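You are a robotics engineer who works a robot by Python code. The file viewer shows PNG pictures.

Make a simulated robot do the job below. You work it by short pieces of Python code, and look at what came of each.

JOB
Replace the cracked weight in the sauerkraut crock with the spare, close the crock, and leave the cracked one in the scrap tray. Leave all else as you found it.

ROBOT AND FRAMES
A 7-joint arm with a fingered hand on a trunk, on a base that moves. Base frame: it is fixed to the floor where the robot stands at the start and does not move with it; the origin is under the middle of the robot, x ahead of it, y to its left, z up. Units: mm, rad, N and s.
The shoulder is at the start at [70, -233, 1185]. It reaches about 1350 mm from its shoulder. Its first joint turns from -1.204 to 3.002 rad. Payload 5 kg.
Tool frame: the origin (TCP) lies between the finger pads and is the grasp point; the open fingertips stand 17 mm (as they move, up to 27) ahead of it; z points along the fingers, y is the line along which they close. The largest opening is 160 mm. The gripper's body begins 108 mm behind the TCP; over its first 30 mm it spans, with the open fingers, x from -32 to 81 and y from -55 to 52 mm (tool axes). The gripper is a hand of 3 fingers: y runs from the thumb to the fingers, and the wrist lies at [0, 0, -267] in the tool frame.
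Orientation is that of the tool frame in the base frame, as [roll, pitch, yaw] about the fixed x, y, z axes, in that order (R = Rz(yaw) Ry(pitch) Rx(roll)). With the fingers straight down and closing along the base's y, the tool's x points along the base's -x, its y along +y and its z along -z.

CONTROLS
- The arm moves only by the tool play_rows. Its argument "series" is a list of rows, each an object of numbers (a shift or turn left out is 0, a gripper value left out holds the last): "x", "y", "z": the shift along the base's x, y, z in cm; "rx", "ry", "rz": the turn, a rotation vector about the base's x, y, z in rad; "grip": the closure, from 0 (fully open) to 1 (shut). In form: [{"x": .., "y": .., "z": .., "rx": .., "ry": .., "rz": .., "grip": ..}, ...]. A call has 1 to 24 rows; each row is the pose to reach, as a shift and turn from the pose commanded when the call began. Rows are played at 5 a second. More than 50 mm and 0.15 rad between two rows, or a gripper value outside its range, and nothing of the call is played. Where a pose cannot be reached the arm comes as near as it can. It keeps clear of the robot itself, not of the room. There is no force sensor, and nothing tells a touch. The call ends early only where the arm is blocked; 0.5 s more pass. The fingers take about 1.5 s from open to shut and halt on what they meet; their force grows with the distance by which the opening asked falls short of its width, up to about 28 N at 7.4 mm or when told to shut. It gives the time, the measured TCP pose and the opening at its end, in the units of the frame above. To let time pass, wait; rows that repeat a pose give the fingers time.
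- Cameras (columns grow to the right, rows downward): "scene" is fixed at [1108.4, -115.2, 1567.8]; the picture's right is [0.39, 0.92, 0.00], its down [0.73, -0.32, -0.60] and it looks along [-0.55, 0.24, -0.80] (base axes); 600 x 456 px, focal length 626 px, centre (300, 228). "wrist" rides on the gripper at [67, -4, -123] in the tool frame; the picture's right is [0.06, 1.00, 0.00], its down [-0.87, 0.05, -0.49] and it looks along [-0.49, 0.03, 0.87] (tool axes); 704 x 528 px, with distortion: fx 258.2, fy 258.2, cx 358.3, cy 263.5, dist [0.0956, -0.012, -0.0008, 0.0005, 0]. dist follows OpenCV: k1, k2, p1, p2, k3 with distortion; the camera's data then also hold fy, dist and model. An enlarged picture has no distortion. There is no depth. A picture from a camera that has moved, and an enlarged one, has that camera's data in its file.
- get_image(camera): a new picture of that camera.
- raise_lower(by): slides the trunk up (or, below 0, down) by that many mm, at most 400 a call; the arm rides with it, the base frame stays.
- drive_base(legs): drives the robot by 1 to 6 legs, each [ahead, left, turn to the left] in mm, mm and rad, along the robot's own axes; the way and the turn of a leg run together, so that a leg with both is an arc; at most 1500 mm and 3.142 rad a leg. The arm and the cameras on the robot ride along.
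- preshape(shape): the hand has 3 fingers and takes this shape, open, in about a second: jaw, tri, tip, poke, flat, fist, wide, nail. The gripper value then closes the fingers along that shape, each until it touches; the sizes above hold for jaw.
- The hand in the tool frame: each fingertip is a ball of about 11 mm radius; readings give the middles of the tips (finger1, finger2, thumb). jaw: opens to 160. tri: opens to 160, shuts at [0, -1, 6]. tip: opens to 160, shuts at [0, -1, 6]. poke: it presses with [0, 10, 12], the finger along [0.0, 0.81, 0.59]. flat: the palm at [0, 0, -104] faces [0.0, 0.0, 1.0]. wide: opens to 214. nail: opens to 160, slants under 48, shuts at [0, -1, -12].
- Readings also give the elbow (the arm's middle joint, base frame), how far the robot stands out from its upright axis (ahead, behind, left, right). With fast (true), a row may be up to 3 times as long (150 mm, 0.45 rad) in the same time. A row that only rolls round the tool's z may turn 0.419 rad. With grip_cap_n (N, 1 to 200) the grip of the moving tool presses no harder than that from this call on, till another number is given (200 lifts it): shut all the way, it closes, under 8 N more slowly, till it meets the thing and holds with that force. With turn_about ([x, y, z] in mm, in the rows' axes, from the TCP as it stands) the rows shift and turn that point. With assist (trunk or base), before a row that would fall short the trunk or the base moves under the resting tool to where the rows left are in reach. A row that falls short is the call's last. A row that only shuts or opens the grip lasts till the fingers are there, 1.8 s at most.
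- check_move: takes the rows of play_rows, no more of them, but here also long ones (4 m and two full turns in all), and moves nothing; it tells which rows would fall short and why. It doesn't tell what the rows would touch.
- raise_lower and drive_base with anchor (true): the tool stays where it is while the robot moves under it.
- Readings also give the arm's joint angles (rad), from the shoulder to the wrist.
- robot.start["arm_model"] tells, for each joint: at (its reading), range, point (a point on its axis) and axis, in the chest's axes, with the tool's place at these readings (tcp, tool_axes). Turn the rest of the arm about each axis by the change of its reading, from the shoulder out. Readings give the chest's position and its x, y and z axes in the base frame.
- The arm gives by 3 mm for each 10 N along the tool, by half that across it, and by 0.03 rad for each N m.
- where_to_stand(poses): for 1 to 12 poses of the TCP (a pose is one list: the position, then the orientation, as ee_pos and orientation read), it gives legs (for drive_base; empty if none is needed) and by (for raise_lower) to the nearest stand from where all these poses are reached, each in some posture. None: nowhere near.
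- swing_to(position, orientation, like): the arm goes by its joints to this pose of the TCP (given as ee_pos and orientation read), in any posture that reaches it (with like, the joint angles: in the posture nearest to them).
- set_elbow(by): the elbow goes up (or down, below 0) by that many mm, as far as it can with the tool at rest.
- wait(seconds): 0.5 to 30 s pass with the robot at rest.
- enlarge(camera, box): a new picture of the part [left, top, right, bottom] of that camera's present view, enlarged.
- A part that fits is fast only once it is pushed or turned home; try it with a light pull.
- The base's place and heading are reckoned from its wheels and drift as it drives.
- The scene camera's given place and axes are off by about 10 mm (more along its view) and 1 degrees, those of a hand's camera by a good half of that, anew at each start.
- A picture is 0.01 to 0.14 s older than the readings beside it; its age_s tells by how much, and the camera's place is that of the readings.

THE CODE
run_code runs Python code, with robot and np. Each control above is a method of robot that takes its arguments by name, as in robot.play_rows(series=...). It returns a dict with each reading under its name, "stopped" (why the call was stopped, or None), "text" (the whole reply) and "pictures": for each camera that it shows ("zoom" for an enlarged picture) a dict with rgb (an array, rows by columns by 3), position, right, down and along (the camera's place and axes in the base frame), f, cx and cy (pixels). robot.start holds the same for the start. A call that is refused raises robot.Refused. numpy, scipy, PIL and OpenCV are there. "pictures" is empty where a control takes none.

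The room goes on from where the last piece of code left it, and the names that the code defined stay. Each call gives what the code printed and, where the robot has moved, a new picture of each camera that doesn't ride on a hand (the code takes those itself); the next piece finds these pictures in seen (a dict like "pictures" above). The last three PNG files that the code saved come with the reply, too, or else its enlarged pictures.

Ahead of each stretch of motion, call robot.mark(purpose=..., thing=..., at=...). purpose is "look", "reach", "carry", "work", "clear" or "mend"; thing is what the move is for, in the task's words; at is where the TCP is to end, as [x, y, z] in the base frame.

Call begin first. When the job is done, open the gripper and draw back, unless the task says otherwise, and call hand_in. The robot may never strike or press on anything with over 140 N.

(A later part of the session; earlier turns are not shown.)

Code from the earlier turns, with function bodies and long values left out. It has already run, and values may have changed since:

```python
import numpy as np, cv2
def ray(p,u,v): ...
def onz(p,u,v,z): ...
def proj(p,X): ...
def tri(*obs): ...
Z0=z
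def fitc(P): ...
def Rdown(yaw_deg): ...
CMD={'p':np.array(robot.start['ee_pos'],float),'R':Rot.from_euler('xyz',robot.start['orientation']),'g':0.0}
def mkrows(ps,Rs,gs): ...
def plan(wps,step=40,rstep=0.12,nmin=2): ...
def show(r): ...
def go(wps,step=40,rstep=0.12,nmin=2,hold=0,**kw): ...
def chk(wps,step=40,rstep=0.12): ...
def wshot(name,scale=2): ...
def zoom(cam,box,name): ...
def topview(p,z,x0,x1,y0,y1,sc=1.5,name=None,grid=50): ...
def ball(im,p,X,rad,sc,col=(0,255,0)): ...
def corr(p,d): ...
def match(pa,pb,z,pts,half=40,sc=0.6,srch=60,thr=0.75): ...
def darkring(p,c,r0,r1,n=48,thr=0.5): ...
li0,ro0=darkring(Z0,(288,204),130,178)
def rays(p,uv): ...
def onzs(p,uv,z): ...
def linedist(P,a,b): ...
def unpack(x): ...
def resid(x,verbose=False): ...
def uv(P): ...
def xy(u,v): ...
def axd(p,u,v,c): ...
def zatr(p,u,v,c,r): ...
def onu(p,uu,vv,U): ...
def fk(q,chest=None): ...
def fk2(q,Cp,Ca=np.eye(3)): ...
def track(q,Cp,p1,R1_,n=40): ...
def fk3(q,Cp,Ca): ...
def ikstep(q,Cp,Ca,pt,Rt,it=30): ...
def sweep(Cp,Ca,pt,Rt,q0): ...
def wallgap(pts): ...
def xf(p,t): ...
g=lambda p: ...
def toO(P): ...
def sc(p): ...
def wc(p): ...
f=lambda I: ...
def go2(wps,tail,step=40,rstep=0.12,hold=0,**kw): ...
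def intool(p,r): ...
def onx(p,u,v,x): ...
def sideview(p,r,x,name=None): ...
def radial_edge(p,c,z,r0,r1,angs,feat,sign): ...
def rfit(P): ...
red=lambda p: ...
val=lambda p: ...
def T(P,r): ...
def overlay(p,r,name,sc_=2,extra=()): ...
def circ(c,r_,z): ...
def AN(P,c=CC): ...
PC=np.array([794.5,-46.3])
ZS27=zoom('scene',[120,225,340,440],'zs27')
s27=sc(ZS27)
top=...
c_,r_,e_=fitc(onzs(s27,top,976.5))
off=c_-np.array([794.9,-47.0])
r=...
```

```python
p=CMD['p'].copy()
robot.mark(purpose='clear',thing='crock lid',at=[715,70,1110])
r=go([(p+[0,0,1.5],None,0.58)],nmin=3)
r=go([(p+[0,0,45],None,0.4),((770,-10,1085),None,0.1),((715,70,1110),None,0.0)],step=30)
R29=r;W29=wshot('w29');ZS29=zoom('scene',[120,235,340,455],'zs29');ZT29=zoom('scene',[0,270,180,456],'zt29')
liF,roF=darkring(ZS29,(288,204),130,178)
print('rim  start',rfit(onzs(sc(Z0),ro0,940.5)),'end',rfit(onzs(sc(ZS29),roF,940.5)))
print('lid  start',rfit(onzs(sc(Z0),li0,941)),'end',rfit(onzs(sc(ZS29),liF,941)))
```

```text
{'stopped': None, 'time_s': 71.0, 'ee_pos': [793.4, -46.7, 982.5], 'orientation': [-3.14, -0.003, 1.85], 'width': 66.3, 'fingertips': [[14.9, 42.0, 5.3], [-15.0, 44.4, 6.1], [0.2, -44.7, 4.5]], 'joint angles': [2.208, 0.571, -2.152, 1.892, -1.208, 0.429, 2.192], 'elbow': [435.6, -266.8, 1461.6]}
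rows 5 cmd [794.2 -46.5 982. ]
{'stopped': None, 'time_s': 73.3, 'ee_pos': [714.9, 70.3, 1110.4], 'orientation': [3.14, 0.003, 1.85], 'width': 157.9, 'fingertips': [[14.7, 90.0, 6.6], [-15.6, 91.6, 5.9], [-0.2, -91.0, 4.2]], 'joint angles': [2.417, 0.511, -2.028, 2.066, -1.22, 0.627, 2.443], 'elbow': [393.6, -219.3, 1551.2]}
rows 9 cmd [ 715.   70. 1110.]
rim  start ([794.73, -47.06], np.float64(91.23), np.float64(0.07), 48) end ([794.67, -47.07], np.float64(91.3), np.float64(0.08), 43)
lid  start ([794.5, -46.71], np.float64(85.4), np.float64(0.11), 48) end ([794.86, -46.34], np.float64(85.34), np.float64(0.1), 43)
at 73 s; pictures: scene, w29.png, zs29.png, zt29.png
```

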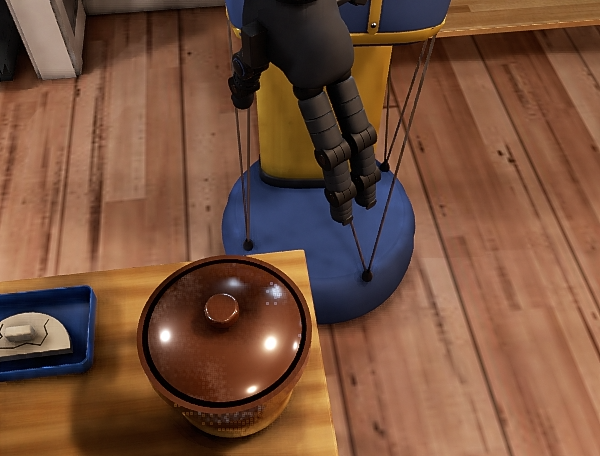

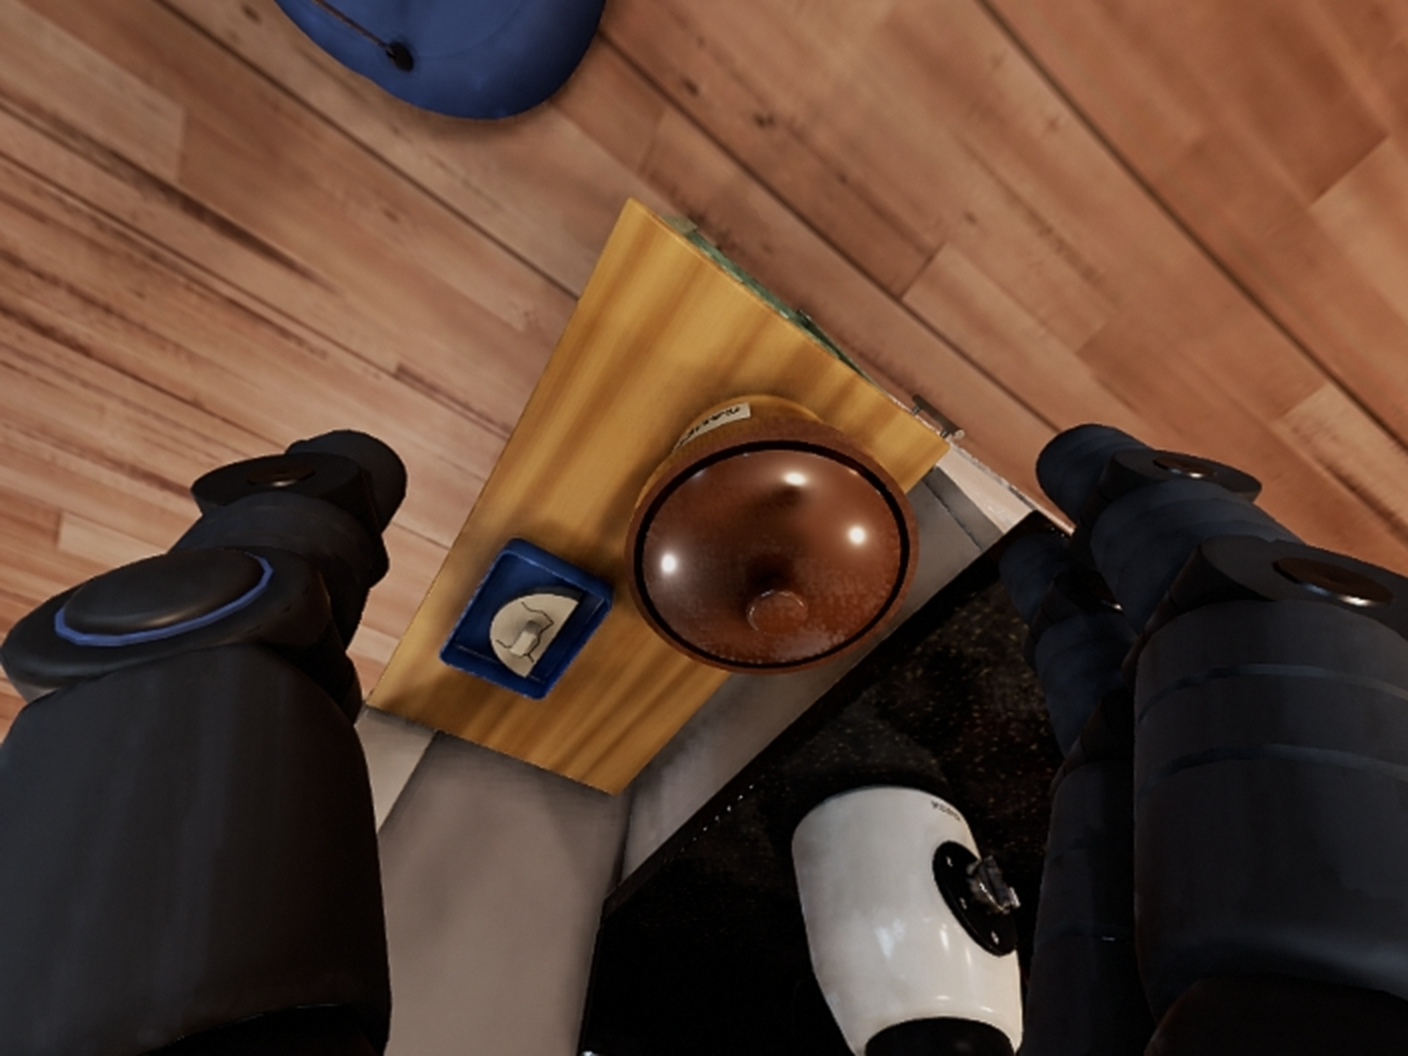

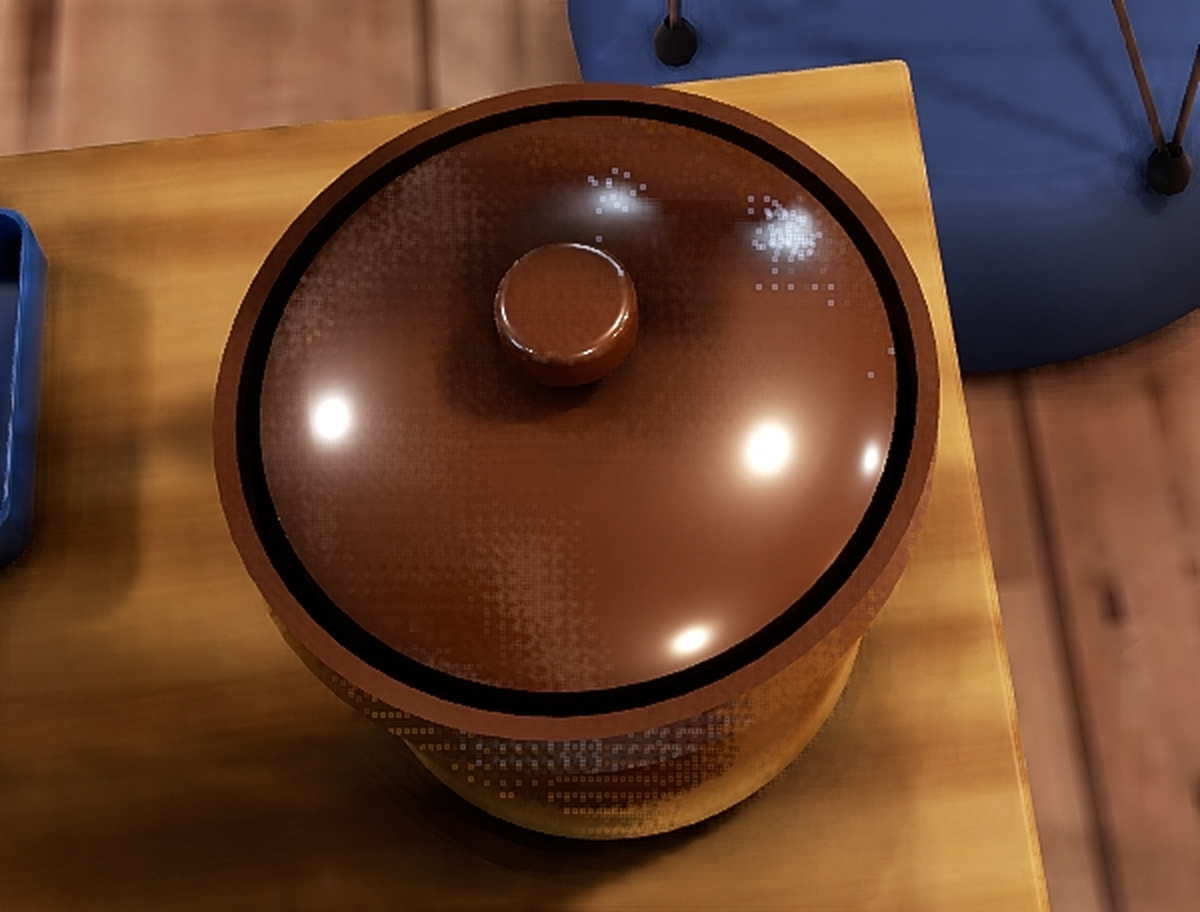

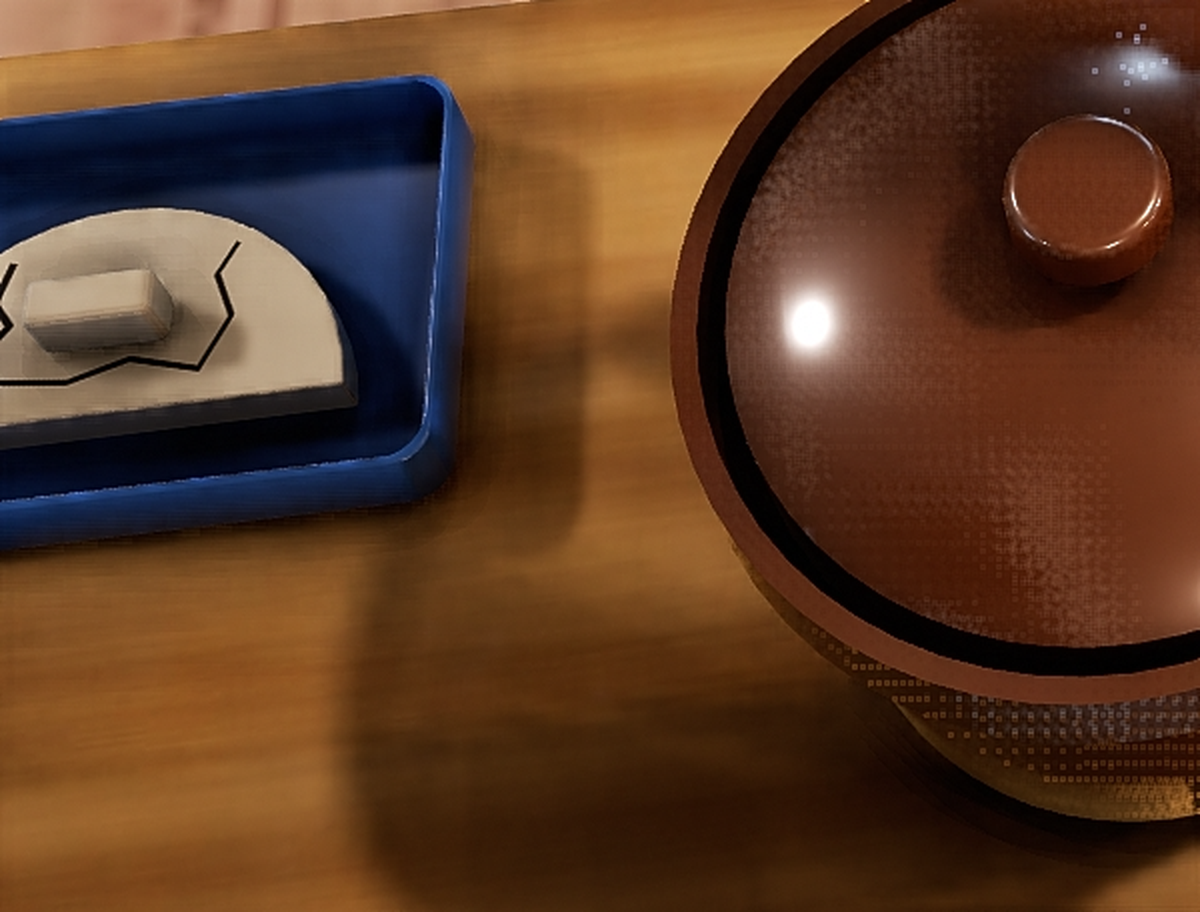

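Request:
hand_in()

```text
Handed in.
```

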